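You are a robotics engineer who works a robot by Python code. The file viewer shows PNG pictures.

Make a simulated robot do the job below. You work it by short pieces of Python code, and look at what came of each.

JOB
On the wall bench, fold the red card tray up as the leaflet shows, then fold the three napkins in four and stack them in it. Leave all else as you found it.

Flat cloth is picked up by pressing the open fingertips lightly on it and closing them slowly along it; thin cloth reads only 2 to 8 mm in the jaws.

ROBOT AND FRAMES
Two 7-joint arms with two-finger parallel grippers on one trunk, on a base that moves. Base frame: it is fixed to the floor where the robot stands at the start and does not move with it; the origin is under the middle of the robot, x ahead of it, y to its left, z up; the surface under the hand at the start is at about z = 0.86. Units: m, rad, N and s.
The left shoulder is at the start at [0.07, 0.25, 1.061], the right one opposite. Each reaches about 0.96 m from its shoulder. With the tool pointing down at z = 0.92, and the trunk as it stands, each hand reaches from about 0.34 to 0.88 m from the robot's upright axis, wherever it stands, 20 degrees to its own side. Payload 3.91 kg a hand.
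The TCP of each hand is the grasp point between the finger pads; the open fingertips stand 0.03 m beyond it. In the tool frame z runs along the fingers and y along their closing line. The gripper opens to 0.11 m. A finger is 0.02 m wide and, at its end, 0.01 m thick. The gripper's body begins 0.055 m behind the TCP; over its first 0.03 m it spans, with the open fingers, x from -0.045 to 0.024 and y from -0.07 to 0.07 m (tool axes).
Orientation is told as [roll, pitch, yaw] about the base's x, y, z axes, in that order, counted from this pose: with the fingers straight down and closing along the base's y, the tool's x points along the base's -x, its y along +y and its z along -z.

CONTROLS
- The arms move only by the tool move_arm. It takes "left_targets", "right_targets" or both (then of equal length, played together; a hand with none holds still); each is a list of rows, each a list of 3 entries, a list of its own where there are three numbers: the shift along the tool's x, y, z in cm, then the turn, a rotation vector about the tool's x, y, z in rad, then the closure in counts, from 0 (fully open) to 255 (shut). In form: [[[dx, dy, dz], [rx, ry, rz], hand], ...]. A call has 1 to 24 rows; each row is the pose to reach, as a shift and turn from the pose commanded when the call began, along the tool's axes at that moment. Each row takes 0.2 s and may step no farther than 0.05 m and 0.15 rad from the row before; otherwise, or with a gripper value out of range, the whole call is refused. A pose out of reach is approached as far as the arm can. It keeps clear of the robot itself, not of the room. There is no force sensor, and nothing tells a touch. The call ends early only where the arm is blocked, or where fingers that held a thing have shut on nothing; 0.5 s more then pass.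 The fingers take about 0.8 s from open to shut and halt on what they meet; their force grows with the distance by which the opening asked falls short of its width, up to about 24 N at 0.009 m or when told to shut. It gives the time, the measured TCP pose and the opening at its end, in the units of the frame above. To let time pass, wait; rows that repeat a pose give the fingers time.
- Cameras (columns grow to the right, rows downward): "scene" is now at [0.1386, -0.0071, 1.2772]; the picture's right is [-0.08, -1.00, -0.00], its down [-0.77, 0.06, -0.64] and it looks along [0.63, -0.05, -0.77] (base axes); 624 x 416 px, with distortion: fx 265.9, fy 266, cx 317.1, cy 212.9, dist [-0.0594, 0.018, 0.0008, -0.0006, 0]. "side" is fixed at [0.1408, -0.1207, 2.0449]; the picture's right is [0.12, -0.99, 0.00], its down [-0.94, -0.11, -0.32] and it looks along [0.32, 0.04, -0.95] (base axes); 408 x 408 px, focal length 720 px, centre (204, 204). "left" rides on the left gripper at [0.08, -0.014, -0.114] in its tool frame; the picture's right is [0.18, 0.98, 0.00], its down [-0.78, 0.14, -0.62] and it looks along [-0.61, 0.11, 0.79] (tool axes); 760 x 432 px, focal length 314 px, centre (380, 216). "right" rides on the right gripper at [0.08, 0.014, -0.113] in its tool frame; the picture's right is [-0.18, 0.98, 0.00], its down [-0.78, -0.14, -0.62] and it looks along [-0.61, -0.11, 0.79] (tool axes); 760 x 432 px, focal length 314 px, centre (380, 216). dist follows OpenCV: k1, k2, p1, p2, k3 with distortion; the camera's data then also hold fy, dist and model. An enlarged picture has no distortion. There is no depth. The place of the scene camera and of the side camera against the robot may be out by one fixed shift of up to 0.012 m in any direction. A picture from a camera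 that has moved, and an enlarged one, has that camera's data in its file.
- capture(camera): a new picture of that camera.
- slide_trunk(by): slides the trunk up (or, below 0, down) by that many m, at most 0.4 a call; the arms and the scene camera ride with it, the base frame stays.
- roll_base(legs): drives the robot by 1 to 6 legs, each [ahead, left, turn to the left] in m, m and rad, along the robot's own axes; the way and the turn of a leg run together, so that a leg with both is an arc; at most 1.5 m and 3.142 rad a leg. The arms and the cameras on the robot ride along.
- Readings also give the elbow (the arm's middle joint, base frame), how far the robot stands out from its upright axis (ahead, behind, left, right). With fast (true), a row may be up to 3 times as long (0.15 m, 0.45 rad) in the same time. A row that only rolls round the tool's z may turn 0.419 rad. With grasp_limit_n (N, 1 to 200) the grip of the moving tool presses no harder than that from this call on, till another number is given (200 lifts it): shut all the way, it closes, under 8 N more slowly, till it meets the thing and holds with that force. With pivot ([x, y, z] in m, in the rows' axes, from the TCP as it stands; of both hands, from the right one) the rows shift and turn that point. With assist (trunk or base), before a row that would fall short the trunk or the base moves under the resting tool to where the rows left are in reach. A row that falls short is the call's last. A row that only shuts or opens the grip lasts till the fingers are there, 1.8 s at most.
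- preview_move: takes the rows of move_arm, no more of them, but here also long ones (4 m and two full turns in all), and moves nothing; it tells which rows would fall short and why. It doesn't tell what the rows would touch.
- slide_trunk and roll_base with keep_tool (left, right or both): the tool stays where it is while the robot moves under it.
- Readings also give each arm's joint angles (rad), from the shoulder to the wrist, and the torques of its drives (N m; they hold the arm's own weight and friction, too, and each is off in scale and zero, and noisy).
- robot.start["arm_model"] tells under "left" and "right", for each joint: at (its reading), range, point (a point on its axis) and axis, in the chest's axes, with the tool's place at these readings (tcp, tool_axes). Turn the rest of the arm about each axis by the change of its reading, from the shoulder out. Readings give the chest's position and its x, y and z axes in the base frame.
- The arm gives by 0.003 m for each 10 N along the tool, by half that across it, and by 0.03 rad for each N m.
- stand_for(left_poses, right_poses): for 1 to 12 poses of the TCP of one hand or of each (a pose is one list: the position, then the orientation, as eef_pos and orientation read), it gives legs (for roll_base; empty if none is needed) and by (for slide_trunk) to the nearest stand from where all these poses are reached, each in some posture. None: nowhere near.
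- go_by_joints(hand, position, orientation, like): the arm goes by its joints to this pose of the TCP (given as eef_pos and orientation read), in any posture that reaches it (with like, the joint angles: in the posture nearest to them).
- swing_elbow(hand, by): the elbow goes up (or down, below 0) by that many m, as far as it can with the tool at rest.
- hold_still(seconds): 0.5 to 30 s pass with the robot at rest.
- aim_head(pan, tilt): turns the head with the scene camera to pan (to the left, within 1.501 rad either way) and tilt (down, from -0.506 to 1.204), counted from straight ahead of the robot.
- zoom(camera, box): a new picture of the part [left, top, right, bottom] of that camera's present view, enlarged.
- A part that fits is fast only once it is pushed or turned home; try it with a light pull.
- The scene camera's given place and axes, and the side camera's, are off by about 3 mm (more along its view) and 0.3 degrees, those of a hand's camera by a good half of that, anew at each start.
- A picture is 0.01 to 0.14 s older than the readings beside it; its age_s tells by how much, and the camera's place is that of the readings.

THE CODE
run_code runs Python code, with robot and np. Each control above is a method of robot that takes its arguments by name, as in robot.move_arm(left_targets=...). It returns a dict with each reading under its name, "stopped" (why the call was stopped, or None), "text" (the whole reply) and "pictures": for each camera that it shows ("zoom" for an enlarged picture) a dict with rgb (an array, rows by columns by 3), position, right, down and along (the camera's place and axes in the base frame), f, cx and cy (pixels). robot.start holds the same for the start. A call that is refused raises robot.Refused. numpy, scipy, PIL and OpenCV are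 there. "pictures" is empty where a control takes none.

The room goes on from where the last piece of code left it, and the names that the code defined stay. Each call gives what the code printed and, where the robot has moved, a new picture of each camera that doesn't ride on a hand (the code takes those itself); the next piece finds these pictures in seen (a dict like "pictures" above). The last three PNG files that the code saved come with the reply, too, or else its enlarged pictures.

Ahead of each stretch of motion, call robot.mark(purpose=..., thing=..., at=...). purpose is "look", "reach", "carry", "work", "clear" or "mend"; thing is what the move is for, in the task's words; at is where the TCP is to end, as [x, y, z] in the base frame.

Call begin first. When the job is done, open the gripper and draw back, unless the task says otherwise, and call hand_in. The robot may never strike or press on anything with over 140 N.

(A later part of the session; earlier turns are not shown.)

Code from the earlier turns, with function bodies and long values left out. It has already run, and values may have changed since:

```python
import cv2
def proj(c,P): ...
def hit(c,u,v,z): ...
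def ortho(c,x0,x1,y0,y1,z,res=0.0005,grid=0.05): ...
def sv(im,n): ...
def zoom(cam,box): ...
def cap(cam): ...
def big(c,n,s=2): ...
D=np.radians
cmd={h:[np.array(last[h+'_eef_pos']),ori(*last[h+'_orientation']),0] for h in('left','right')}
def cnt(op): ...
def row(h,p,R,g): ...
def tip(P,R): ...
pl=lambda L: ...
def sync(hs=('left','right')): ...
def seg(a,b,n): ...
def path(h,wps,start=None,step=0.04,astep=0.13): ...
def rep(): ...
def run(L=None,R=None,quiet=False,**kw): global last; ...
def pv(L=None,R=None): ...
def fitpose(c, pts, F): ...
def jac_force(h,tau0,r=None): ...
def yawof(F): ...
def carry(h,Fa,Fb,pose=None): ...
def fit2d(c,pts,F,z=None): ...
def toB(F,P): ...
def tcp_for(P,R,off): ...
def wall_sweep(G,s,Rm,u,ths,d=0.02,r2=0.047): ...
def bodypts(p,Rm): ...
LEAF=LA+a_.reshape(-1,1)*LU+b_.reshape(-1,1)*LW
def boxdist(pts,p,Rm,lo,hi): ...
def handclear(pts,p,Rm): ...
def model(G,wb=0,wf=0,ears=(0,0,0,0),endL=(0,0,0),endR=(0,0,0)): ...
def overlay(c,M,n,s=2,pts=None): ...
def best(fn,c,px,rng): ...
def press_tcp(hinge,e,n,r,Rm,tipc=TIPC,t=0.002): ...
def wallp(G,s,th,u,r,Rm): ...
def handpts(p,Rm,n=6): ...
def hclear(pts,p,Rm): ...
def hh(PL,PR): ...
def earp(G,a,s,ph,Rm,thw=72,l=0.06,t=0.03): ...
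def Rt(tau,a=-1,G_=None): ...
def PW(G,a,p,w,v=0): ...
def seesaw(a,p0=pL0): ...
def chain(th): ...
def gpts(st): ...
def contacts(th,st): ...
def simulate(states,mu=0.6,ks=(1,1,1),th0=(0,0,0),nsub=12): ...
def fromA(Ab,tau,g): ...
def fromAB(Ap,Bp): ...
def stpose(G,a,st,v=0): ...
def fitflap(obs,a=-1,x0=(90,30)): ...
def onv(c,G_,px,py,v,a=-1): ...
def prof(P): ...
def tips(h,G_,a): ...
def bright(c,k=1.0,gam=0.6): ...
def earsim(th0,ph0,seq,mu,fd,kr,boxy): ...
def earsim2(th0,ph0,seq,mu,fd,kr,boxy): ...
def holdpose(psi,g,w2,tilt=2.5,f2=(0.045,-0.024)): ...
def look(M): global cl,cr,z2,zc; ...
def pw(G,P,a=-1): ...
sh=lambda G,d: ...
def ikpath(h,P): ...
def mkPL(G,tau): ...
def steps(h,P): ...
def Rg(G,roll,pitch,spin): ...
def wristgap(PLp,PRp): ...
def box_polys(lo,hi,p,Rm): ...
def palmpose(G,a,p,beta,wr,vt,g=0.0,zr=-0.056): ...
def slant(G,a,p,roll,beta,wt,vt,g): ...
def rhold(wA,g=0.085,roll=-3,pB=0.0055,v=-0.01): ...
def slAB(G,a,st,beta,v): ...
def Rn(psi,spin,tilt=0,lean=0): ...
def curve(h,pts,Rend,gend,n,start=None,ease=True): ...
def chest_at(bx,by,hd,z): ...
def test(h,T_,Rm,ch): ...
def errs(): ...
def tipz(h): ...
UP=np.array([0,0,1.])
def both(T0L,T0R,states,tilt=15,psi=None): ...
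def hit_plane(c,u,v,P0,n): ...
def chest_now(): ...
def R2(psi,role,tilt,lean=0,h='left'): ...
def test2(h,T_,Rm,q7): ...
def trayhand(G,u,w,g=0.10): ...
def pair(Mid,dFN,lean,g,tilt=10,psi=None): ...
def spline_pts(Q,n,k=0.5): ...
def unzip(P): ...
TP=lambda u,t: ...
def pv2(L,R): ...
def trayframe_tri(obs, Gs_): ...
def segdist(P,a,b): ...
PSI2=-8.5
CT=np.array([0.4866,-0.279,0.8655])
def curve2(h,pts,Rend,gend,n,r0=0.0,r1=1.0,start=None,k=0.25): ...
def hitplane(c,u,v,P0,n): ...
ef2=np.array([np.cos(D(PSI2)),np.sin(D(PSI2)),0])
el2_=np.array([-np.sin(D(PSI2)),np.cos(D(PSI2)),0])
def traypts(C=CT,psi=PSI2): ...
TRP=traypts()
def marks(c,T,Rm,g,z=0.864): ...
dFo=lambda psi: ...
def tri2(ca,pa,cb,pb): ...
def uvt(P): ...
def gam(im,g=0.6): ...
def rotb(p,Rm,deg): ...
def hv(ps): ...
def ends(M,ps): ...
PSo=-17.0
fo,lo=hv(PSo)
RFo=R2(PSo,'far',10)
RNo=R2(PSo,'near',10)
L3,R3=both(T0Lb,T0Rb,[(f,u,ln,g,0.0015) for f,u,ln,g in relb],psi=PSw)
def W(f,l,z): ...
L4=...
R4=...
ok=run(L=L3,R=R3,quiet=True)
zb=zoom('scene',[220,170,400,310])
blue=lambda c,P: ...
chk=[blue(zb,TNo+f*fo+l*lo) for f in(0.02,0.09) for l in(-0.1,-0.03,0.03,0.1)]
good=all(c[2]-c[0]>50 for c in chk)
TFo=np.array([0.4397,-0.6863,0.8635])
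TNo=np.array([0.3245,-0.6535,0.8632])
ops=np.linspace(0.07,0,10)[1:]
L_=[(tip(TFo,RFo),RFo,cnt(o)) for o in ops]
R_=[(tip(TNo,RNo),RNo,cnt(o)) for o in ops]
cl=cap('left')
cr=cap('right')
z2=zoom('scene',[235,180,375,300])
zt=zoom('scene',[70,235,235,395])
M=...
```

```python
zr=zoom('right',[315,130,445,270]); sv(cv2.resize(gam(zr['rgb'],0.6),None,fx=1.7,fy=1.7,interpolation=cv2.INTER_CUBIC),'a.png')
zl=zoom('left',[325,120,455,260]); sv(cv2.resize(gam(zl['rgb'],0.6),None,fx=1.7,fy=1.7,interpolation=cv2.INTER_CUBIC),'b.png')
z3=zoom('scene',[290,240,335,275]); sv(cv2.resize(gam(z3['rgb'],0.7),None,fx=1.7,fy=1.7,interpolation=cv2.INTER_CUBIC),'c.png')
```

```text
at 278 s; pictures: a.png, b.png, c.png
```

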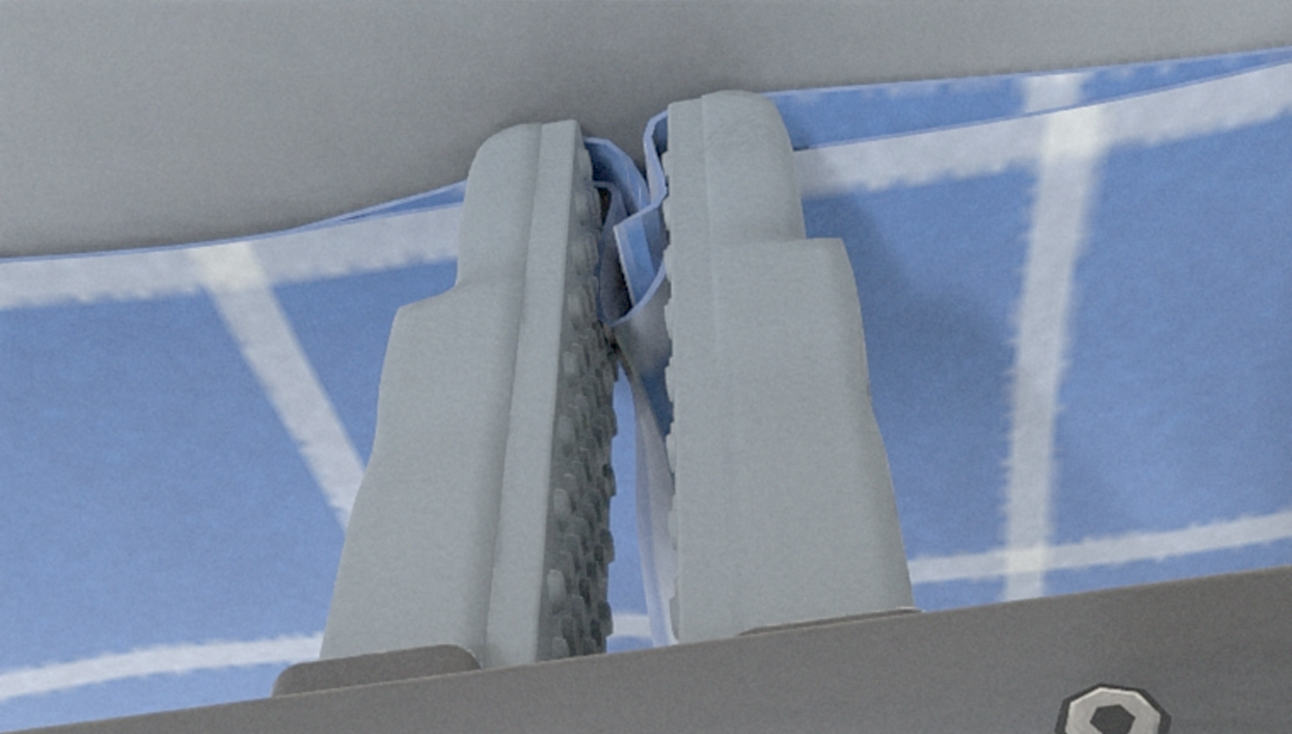

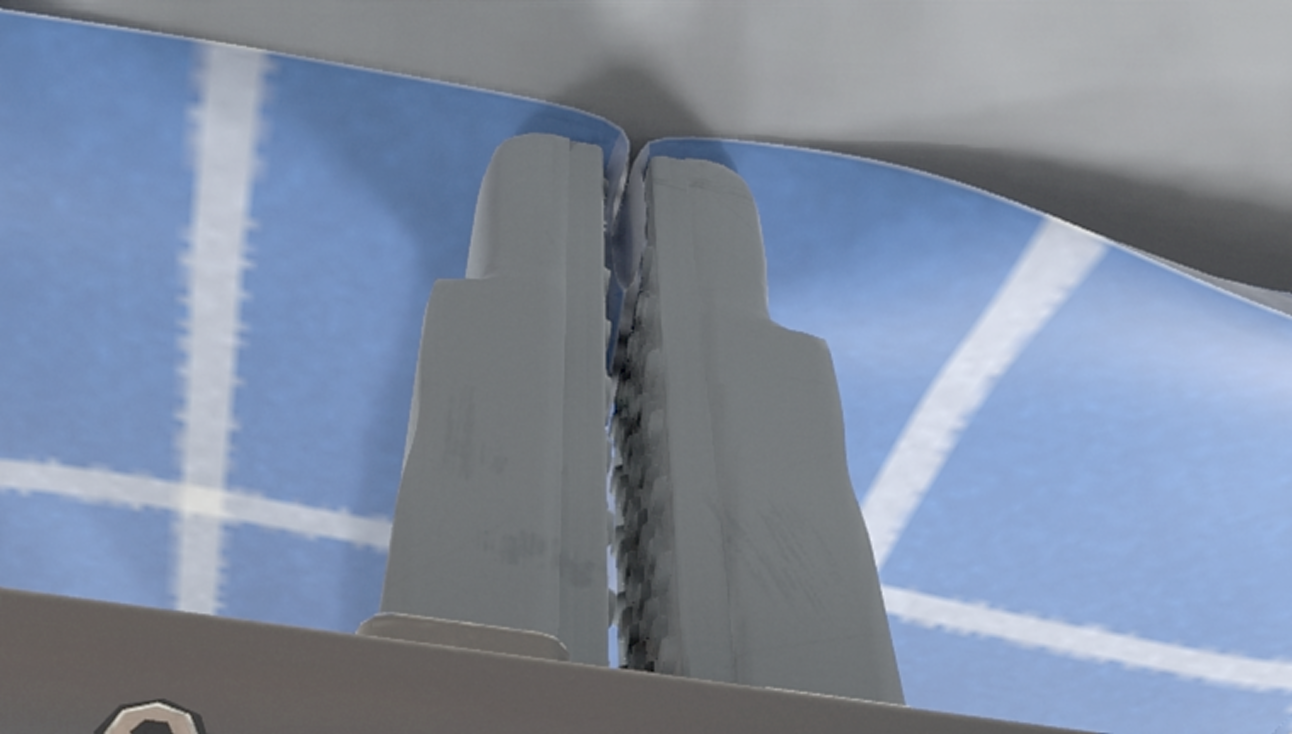

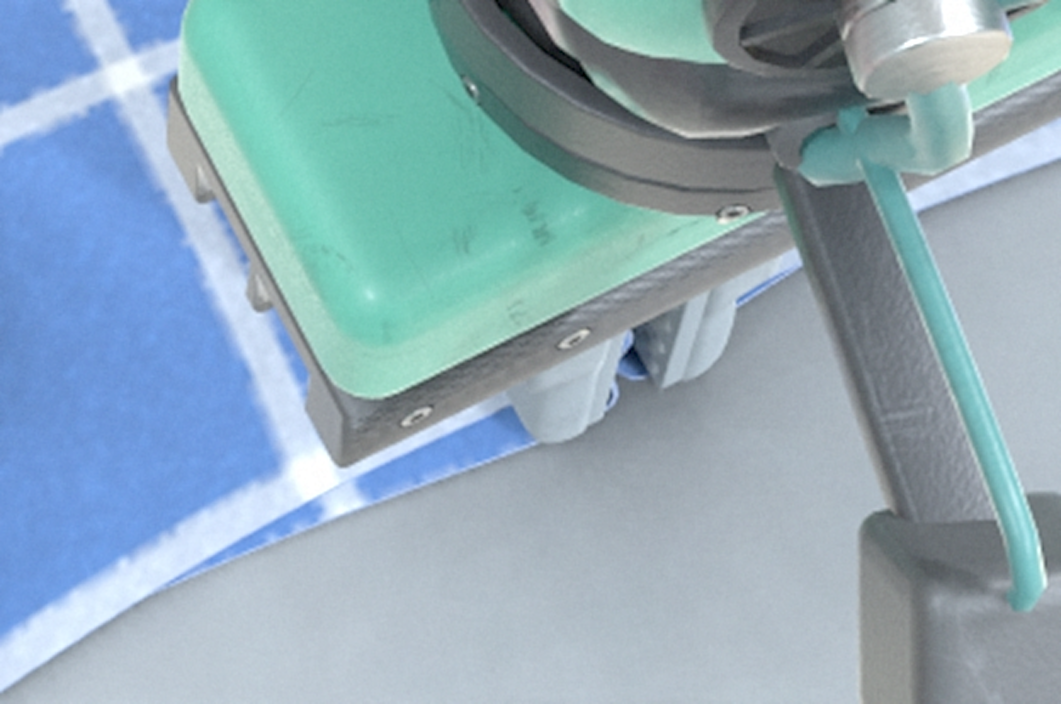

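```python
Mid0=(TFo+TNo)/2; dF0=TFo-TNo
Q=[Mid0,Mid0+0.045*UP,Mid0+0.10*UP+0.004*lo,Mid0+0.155*UP+0.018*lo,Mid0+0.195*UP+0.05*lo]
S=spline_pts(Q,10,k=0.75)
P=[pair(M_,dF0*(1+0.012*min(1,(i+1)/4)),0,0,psi=PSo) for i,M_ in enumerate(S)]
L_,R_=unzip(P); print(steps('left',L_),steps('right',R_))
robot.mark(purpose='carry',thing='blue napkin',at=[float(v) for v in pair(TP(-0.04,0.032),dFo(PSI2),24,0,psi=PSI2)[0][0]])
run(L=L_,R=R_)
cl=cap('left'); cr=cap('right'); sv(np.vstack([gam(cl['rgb'],0.8),gam(cr['rgb'],0.8)]),'c.png')
zr=zoom('right',[300,30,460,270]); zl=zoom('left',[300,30,460,270]); sv(np.hstack([gam(zl['rgb'],0.6)[:,200:560],gam(zr['rgb'],0.6)[:,200:560]]),'b.png')
z2=zoom('scene',[220,170,370,300]); big(z2,'a.png',2)
```

```text
(np.float64(0.036), 0.0) (np.float64(0.036), 0.0)
["left joints allow a turn about the tool's z of: [4.363, -2.094]", "right joints allow a turn about the tool's z of: [4.712, -1.222]"]
left [ 0.4606 -0.6394  1.0888] err mm [0.6 0.8 0.8] rpy [  0.  -10.1 163. ] aerr 0.08 open 0.003
    q [ 1.87  0.08 -2.03  1.42 -1.01  1.24  1.32] tau [23.9  3.8  7.6 -4.2  0.1 -0.  -0.1]
right [ 0.3336 -0.6031  1.0878] err mm [0.2 0.9 0.1] rpy [  0.  -10.2 -16.9] aerr 0.22 open 0.0071
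    q [ 1.46  0.61 -1.51  2.26 -1.83  1.61 -1.68] tau [24.6  0.7  6.8  2.  -0.  -0.   0.1]
t 280.6 stopped None chest [-0.0138, -0.3288, 1.2949]
at 281 s; pictures: scene, side, c.png, b.png, a.png
```

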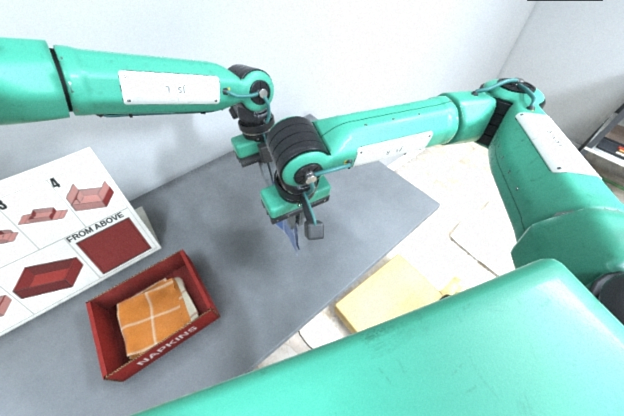

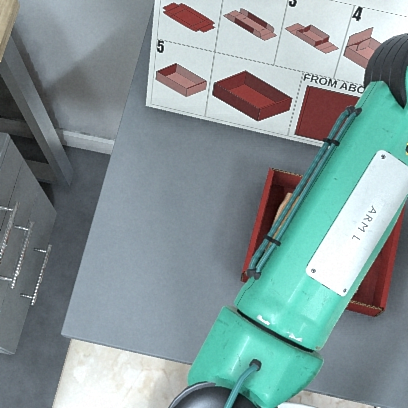

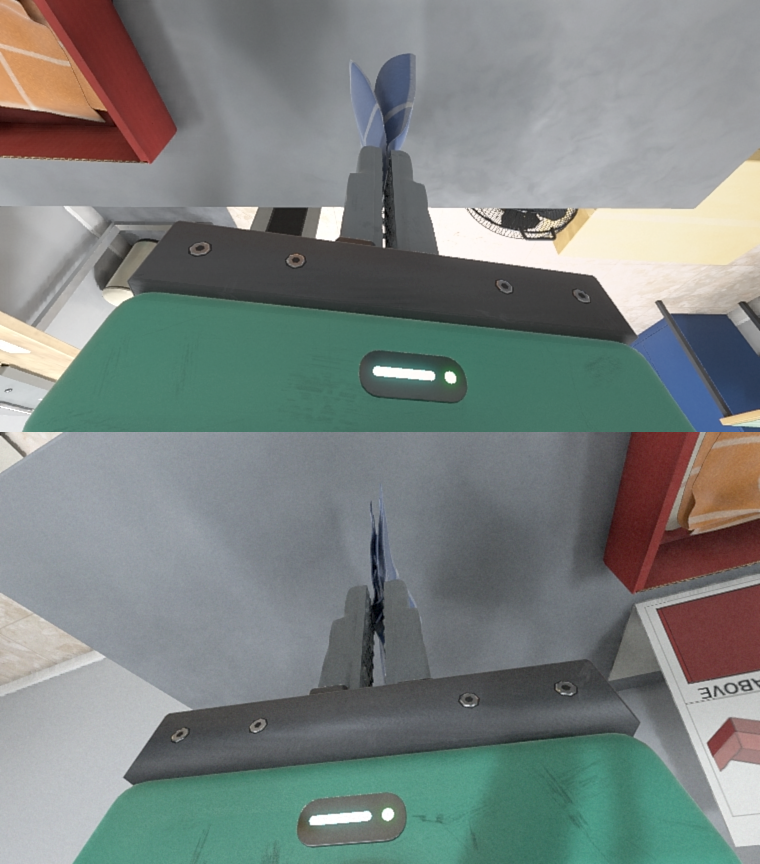

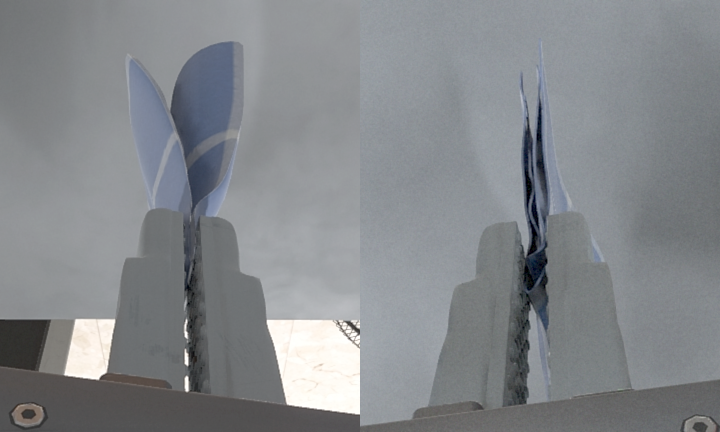

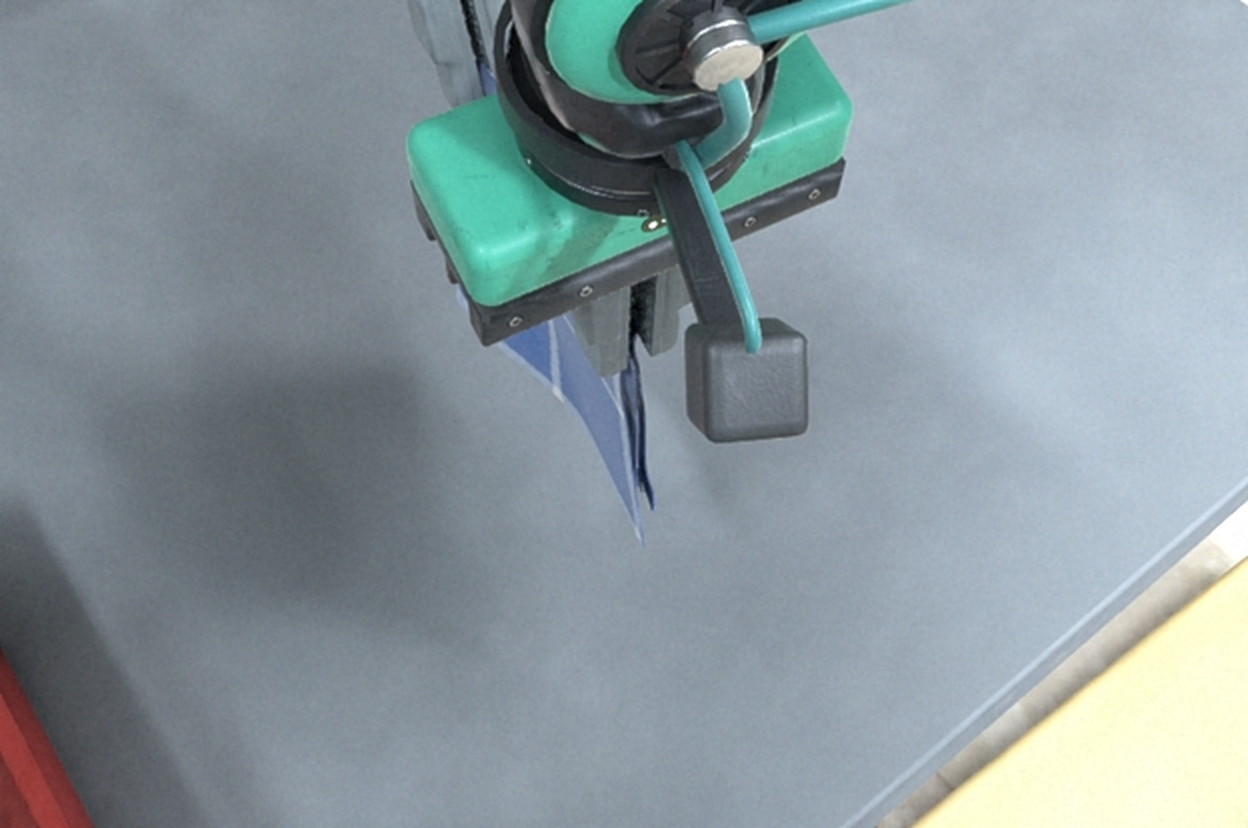

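```python
print([round(float(handclear(LEAF,*rotb(cmd['left'][0],cmd['left'][1],a))),3) for a in(0,5,10,15)])
last=robot.roll_base(legs=[[0,0,float(D(15))]]); sync(); rep(); print(last['robot x, y, heading'],last['stopped'])
cl=cap('left'); cr=cap('right'); sv(np.vstack([gam(cl['rgb'],0.8),gam(cr['rgb'],0.8)]),'c.png')
zt=zoom('scene',[135,210,275,340])
M={'top':np.array([CT+u*el2_+v*ef2+0.0635*UP for u,v in((0.106,0.0915),(-0.106,0.0915),(-0.106,-0.0915),(0.106,-0.0915))])}
overlay(zt,M,'a.png',2)
zs=zoom('side',[230,150,408,328]); overlay(zs,M,'b.png',2)
```

```text
[0.334, 0.278, 0.225, 0.18]
left [ 0.5255 -0.5035  1.0874] err mm [0. 0. 0.] rpy [  0.  -10.  178.1] aerr 0.0 open 0.003
    q [ 1.87  0.08 -2.03  1.42 -1.01  1.24  1.32] tau [24.7  4.4  7.4 -3.7  0.  -0.2 -0. ]
right [ 0.3932 -0.5027  1.088 ] err mm [0. 0. 0.] rpy [  0.  -10.2  -1.7] aerr 0.0 open 0.0069
    q [ 1.46  0.61 -1.51  2.26 -1.83  1.61 -1.68] tau [24.6  0.4  6.9  1.5  0.  -0.1 -0. ]
t 282.7 stopped None chest [-0.0133, -0.3285, 1.2949]
[-0.0205, -0.3268, -0.201] None
at 284 s; pictures: scene, side, c.png, a.png, b.png
```

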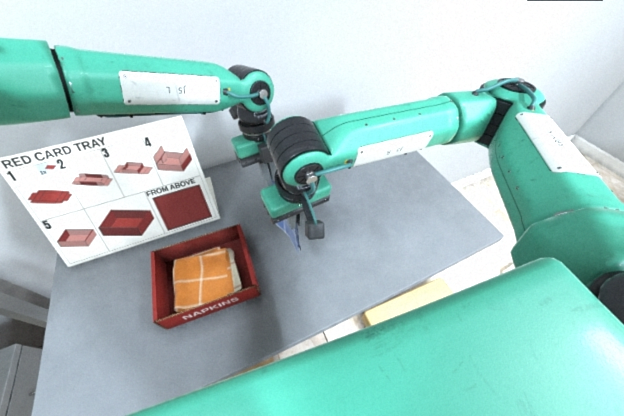

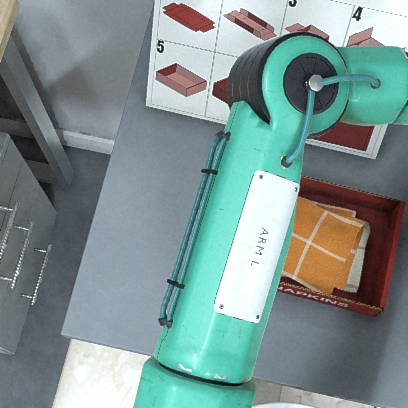

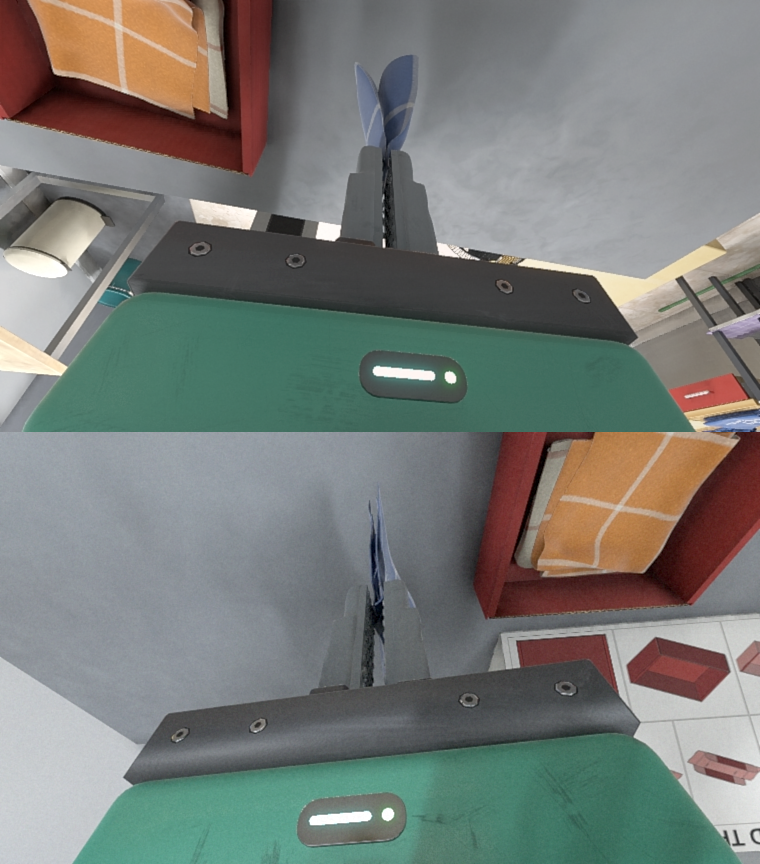

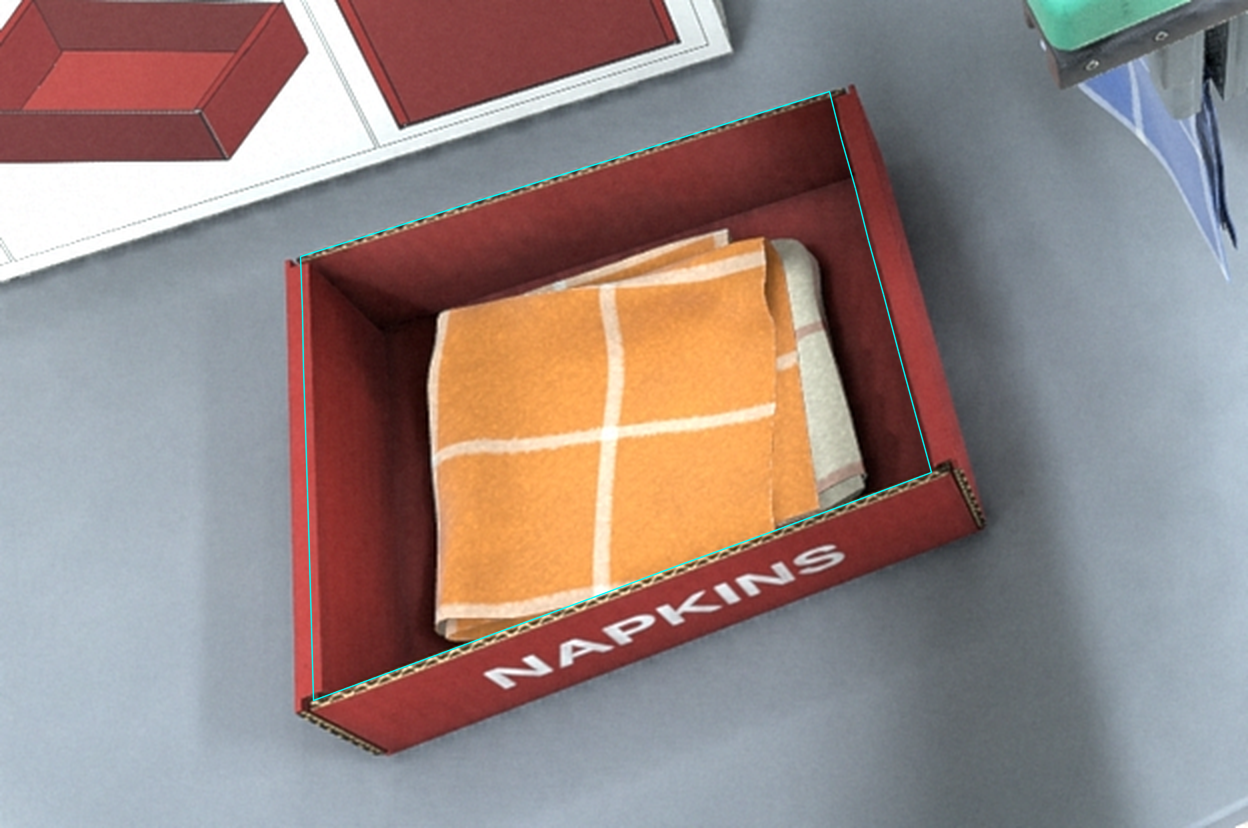

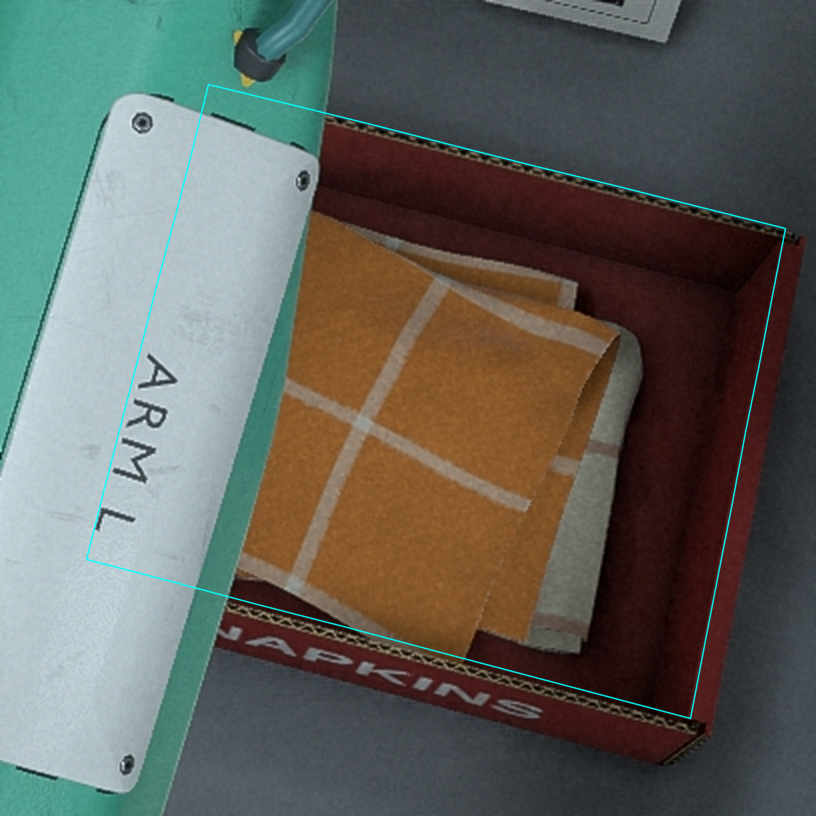

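```python
for nm,ps,c,pc in [('cross',(610,433),cl,(122,25)),('cross',(610,433),cr,(617,78)),('farR',(765,240),cr,(539,139)),('farL',(440,312),cr,(646,140)),('nearL',(437,620),cl,(53,75)),('farMid',(606,285),cr,(597,136)),('midL',(436,458),cr,(675,86)),('midR',(773,409),cr,(561,65))]:
    P,e=tri2(zt,(ps[0]/2,ps[1]/2),c,pc); print(nm,uvt(P),round(e,4))
tL=cmd['left'][0]+0.03*cmd['left'][1][:,2]; tR=cmd['right'][0]+0.03*cmd['right'][1][:,2]
print(uvt(tL),uvt(tR),np.linalg.norm(tL-tR),np.degrees(np.arctan2(*(tL-tR)[[1,0]])))
for nm,c,p in [('Lfar',cl,(356,63)),('Rfar',cl,(417,56)),('Lnear',cr,(379,53)),('Rnear',cr,(371,68))]:
    P=hit(c,*p,tL[2]-0.108)-(tL+tR)/2; print(nm,np.round([P@hv(-1.9)[1],P@hv(-1.9)[0]],3))
```

```text
cross [0.0185 0.003  0.0035] 0.0029
cross [ 0.018   0.0039 -0.0003] 0.0008
farR [-0.0635  0.0465  0.0375] 0.0005
farL [0.07   0.0695 0.0245] 0.0033
nearL [ 0.0839 -0.0577  0.0223] 0.0057
farMid [0.0021 0.0514 0.0337] 0.0012
midL [0.0841 0.017  0.0025] 0.0025
midR [-0.047  -0.0132  0.0013] 0.0035
[-0.2169  0.0665  0.1924] [-0.2344 -0.054   0.193 ] 0.12177254004754093 -0.22136142345352405
Lfar [0.025 0.066]
Rfar [-0.017  0.079]
Lnear [ 0.004 -0.077]
Rnear [-0.004 -0.067]
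at 284 s; pictures: none, as the robot has not moved
```

```python
M0=(tL+tR)/2; dlen=0.1213
dFb=lambda ps: dlen*np.array([np.cos(D(ps+1.6)),np.sin(D(ps+1.6)),0])+np.array([0,0,0.0])
psE=PSI2-0.8
Q=[M0,TP(-0.15,0.198)+0.002*ef2,TP(-0.05,0.199),TP(0.025,0.194),TP(0.054,0.178),TP(0.062,0.155),TP(0.063,0.131)]
n=15; S=spline_pts(Q,n,k=0.6); P=[]
for M_ in S:
    u,v,t=uvt(M_); a=np.clip((u+0.226)/0.18,0,1); ps=-1.8+(psE+1.8)*a
    ln=np.clip((u+0.05)/0.11,0,1)*3+np.clip((0.19-t)/0.06,0,1)*6*(u>0)
    P.append(pair(M_,dFb(ps),ln,0,psi=ps))
L_,R_=unzip(P)
LAY=[(0.046,0.131,12),(0.026,0.126,15),(0.006,0.115,18),(-0.012,0.099,20),(-0.026,0.081,22),(-0.036,0.061,24),(-0.042,0.043,25),(-0.044,0.032,25)]
L2,R2_=unzip([pair(TP(u,t),dFb(psE),ln,0,psi=psE) for u,t,ln in LAY])
print(steps('left',L_+L2),steps('right',R_+R2_),hh(L_+L2,R_+R2_).min()); pv2(L_+L2,R_+R2_)
print([uvt(m).tolist() for m in S])
print(min(handclear(TRP,p,Rm) for p,Rm,g in L_+L2+R_+R2_),min(handclear(LEAF,p,Rm) for p,Rm,g in L_+L2))
print(ikpath('right',R_+R2_)[[0,6,10,14,-1]].round(2))
```

```text
(np.float64(0.034), 0.054) (np.float64(0.037), 0.054) 0.062
23 every row is in reach
[[-0.2164, 0.0056, 0.1936], [-0.205, 0.0048, 0.1946], [-0.1895, 0.0039, 0.1959], [-0.1688, 0.0028, 0.1973], [-0.1426, 0.0017, 0.1981], [-0.1116, 0.0008, 0.1986], [-0.0773, 0.0003, 0.1989], [-0.0419, -0.0001, 0.1989], [-0.0071, -0.0001, 0.1974], [0.0233, -0.0, 0.1942], [0.0484, -0.0, 0.1836], [0.0592, -0.0, 0.1676], [0.0622, -0.0, 0.1518], [0.0628, -0.0, 0.1404], [0.063, 0.0, 0.131]]
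0.02118578240741626 0.0625707244717229
[[ 1.46  0.59 -1.51  2.24 -1.82  1.61 -1.67]
 [ 1.47  0.17 -1.52  2.01 -1.82  1.68 -1.39]
 [ 1.44 -0.12 -1.54  1.73 -1.88  1.62 -1.35]
 [ 1.35 -0.1  -1.61  1.72 -2.    1.48 -1.34]
 [ 1.12  0.33 -1.69  1.98 -2.3   1.1  -1.39]]
at 284 s; pictures: scene, side
```

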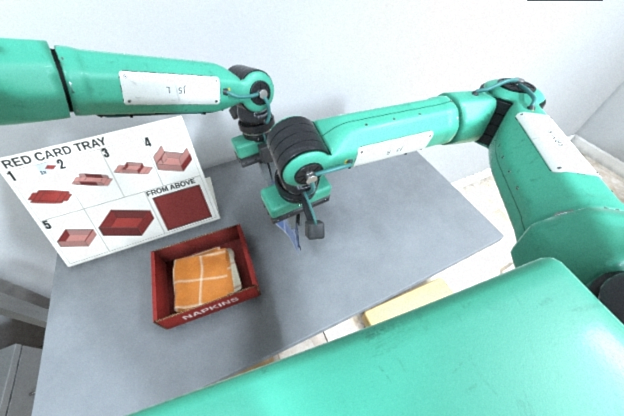

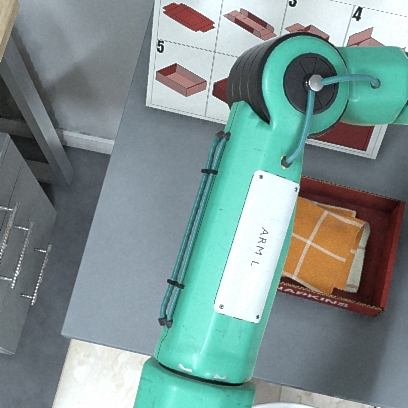

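```python
Q=[M0,TP(-0.15,0.198)+0.002*ef2,TP(-0.07,0.198),TP(-0.01,0.190),TP(0.027,0.174),TP(0.048,0.155),TP(0.059,0.140),TP(0.063,0.131)]
n=15; S=spline_pts(Q,n,k=0.65); P=[]
for M_ in S:
    u,v,t=uvt(M_); a=np.clip((u+0.226)/0.18,0,1); ps=-1.8+(psE+1.8)*a
    ln=np.clip((u+0.05)/0.11,0,1)*3+np.clip((0.18-t)/0.05,0,1)*6*(u>0)
    P.append(pair(M_,dFb(ps),ln,0,psi=ps))
L_,R_=unzip(P)
t_=robot.preview_move(left_targets=[row('left',p,Rm,255) for p,Rm,g in L_+L2],right_targets=[row('right',p,Rm,255) for p,Rm,g in R_+R2_])['text']; print(t_,steps('left',L_),steps('right',R_))
if 'every row' in t_:
    run(L=L_,R=R_)
cl=cap('left'); cr=cap('right'); sv(np.vstack([gam(cl['rgb'],0.75),gam(cr['rgb'],0.75)]),'c.png')
zl=zoom('left',[280,30,470,210]); zr=zoom('right',[290,30,480,220]); sv(np.vstack([gam(zl['rgb']),gam(zr['rgb'])]),'a.png')
zs=zoom('side',[230,150,408,328]); big(zs,'b.png',2)
```

```text
every row is in reach (np.float64(0.033), 0.035) (np.float64(0.036), 0.035)
["left joints allow a turn about the tool's z of: [4.014, -1.92]", "right joints allow a turn about the tool's z of: [3.665, -1.745]"]
left [ 0.561  -0.2274  1.0255] err mm [ 0.6  2.8 -0.2] rpy [ -8.7 -10.1 172.2] aerr 0.37 open 0.003
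    q [ 1.87  0.6  -2.2   1.78 -1.31  1.29  1.08] tau [23.2  0.3  8.2 -2.6 -0.4 -0.4 -0. ]
right [ 0.4319 -0.2091  1.025 ] err mm [ 2.   3.1 -0.7] rpy [  8.6  -9.9 -11. ] aerr 0.47 open 0.0069
    q [ 1.36 -0.11 -1.61  1.72 -1.99  1.48 -1.33] tau [25.3 -4.9  7.9  4.2  0.5 -0.3  0. ]
t 287.3 stopped None chest [-0.0124, -0.3249, 1.2956]
at 288 s; pictures: scene, side, c.png, a.png, b.png
```

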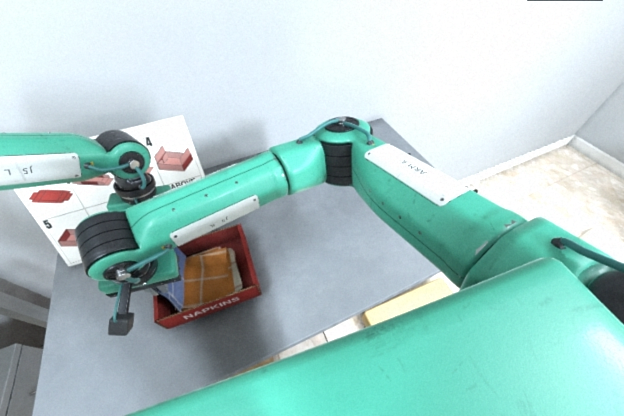

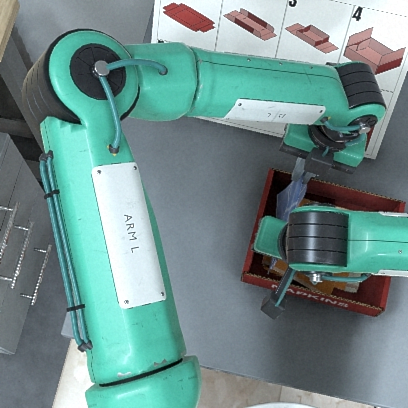

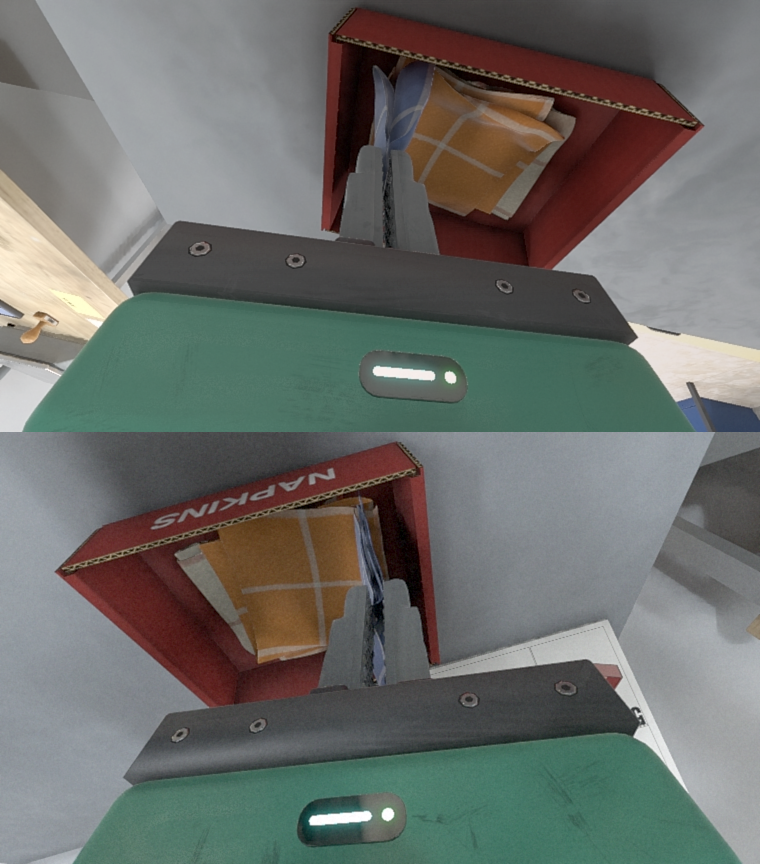

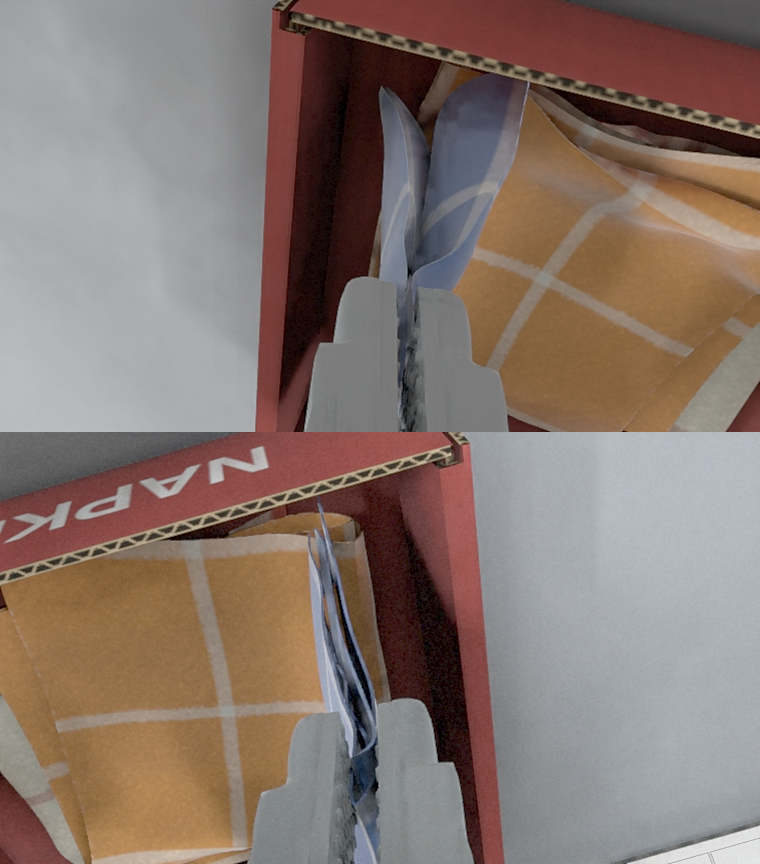

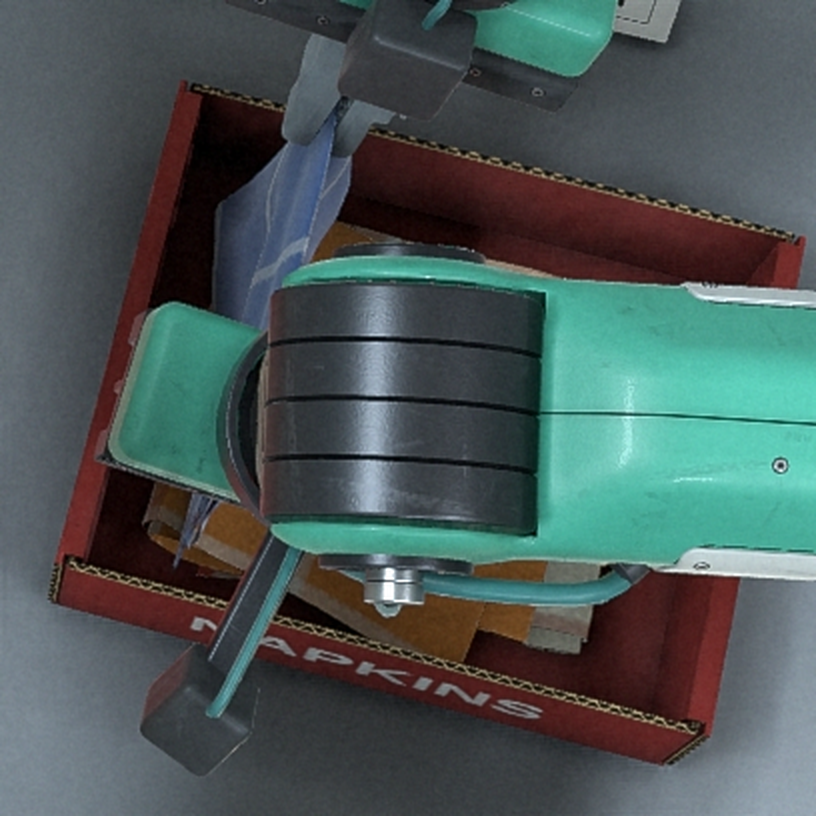

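```python
for nm,c,p in [('Lfar',zl,(382,87)),('Rfar',zl,(528,82)),('Rfar2',zl,(485,73)),('Rfar3',zl,(440,110)),('Lnear',zr,(320,66)),('Rnear',zr,(309,102))]:
    print(nm,[uvt(hit(c,*p,CT[2]+t)).tolist() for t in(0.015,0.025)])
print(tri2(zl,(382,87),zs,(217/2,203/2))); print(uvt(tri2(zl,(382,87),zs,(217/2,203/2))[0]),uvt(tri2(zr,(320,66),zs,(176/2,567/2))[0]))
```

```text
Lfar [[0.093, 0.0618, 0.015], [0.0916, 0.0659, 0.025]]
Rfar [[0.0487, 0.0739, 0.015], [0.0492, 0.0775, 0.025]]
Rfar2 [[0.0621, 0.0734, 0.015], [0.0621, 0.0771, 0.025]]
Rfar3 [[0.0733, 0.0591, 0.015], [0.0728, 0.0634, 0.025]]
Lnear [[0.0716, -0.0722, 0.015], [0.0712, -0.076, 0.025]]
Rnear [[0.0652, -0.062, 0.015], [0.065, -0.0662, 0.025]]
(array([ 0.56322089, -0.19730591,  0.88525226]), np.float64(0.00044291867891191577))
[0.0921 0.0637 0.0198] [ 0.0728 -0.074   0.0176]
at 288 s; pictures: none, as the robot has not moved
```

```python
run(L=L2,R=R2_)
cl=cap('left'); cr=cap('right'); sv(np.vstack([gam(cl['rgb'],0.75),gam(cr['rgb'],0.75)]),'c.png')
z2=zoom('scene',[135,200,285,340]); big(z2,'a.png',2)
zs=zoom('side',[230,150,408,328]); big(zs,'b.png',2)
```

```text
["left joints allow a turn about the tool's z of: [4.189, -1.745]", "right joints allow a turn about the tool's z of: [5.236, -2.967]"]
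left [ 0.5432 -0.3429  0.9243] err mm [-0.1  0.9  0. ] rpy [-25.1  -9.1 174.7] aerr 0.34 open 0.003
    q [ 1.63  0.17 -2.21  1.47 -1.38  1.42  1.3 ] tau [25.   2.4  7.5 -2.6 -0.1  0.1  0. ]
right [ 0.4135 -0.3252  0.9239] err mm [ 0.7  0.7 -0.4] rpy [ 25.1  -9.1 -13.4] aerr 0.27 open 0.0069
    q [ 1.13  0.33 -1.69  1.98 -2.3   1.1  -1.39] tau [24.7 -1.6  6.9  6.6  0.1 -0.3  0. ]
t 290.2 stopped None chest [-0.0129, -0.3266, 1.296]
at 290 s; pictures: scene, side, c.png, a.png, b.png
```

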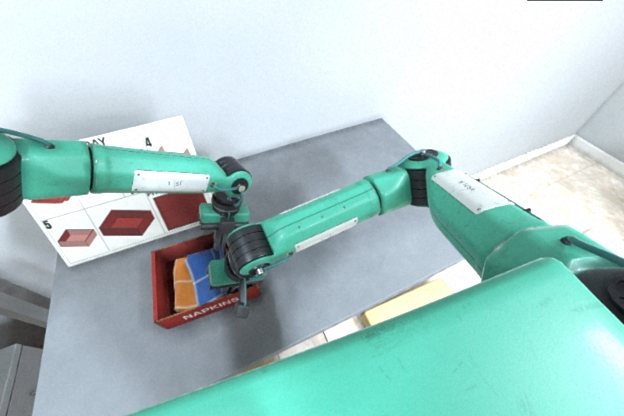

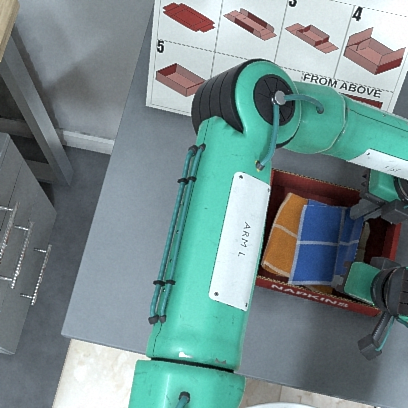

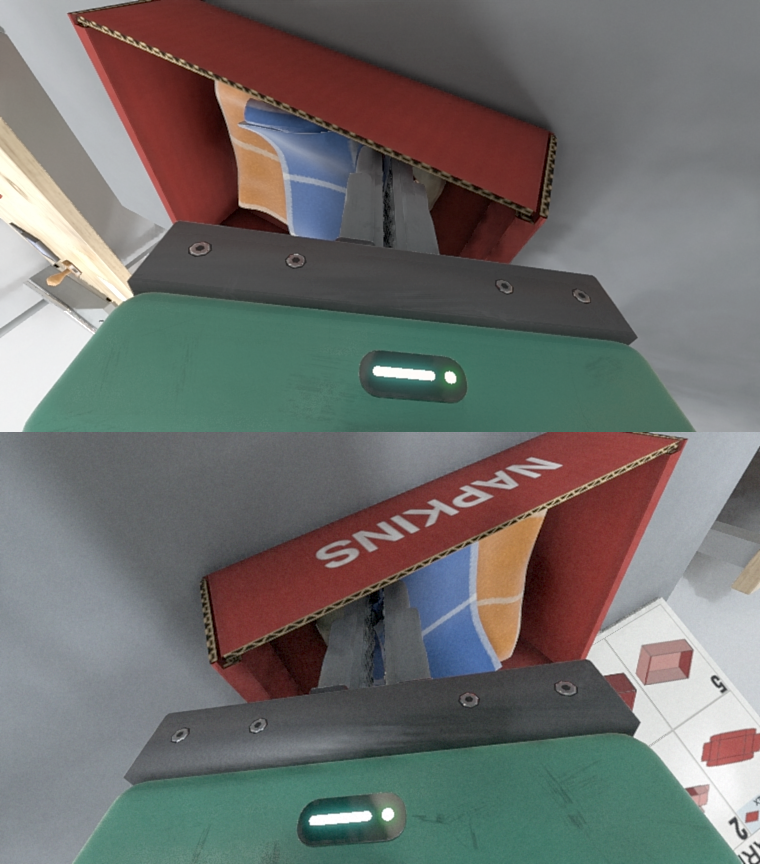

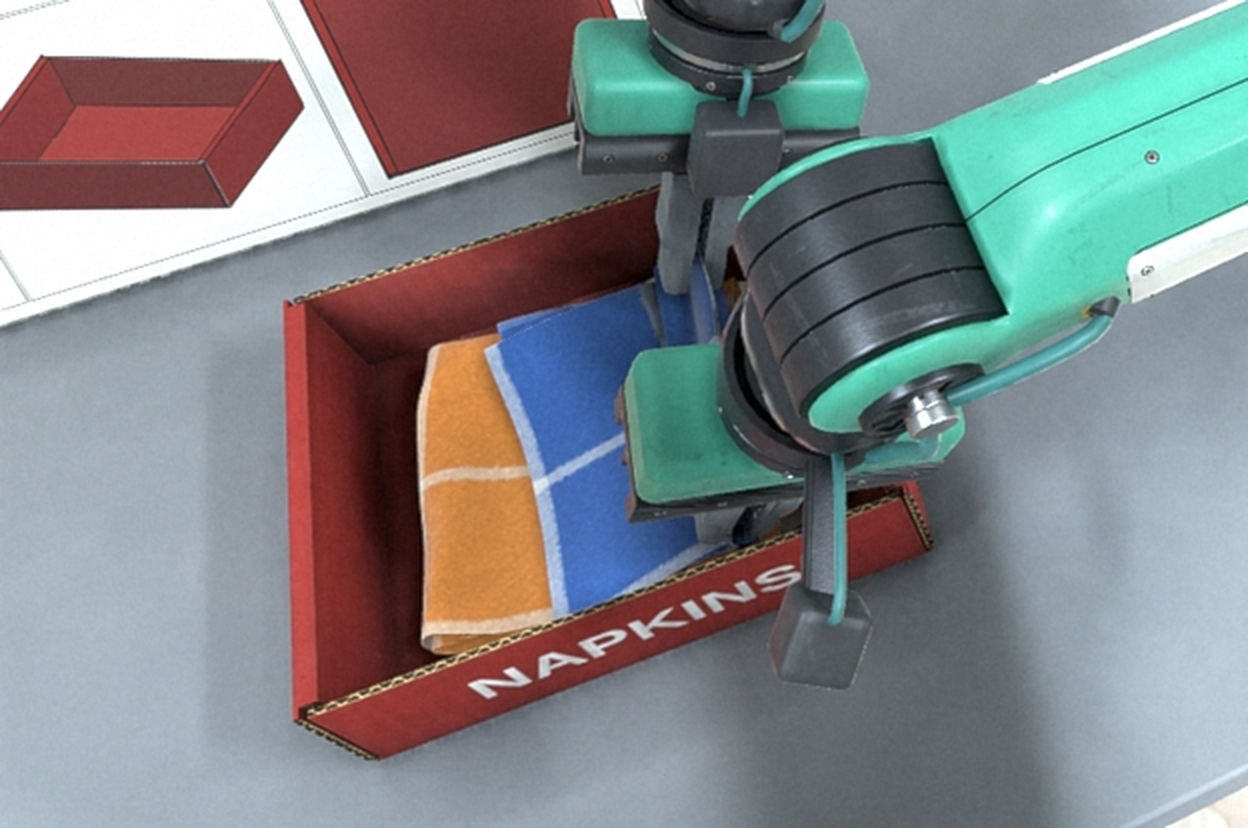

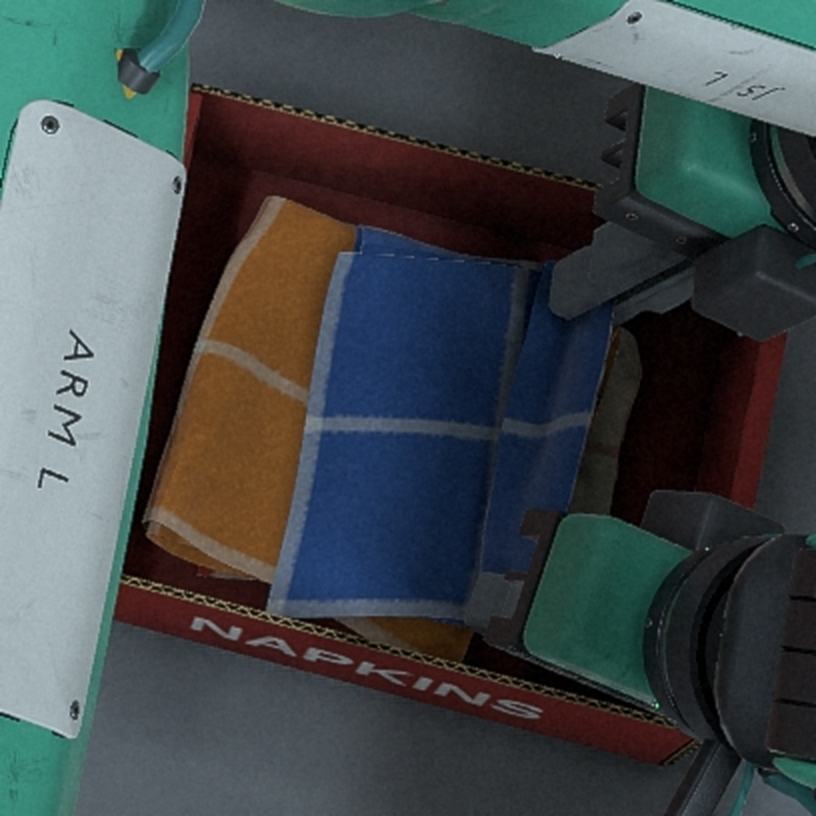

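```python
zs=zoom('side',[280,185,380,295]); sv(cv2.resize(gam(zs['rgb'],0.55),None,fx=2.4,fy=2.4,interpolation=cv2.INTER_CUBIC),'a.png')
z2=zoom('scene',[180,240,240,285]); sv(cv2.resize(gam(z2['rgb'],0.7),None,fx=2,fy=2,interpolation=cv2.INTER_CUBIC),'b.png')
zl=zoom('left',[200,70,450,250]); zr=zoom('right',[310,70,560,260]); sv(np.vstack([gam(zl['rgb']),gam(zr['rgb'])]),'c.png')
```

```text
at 290 s; pictures: a.png, b.png, c.png
```

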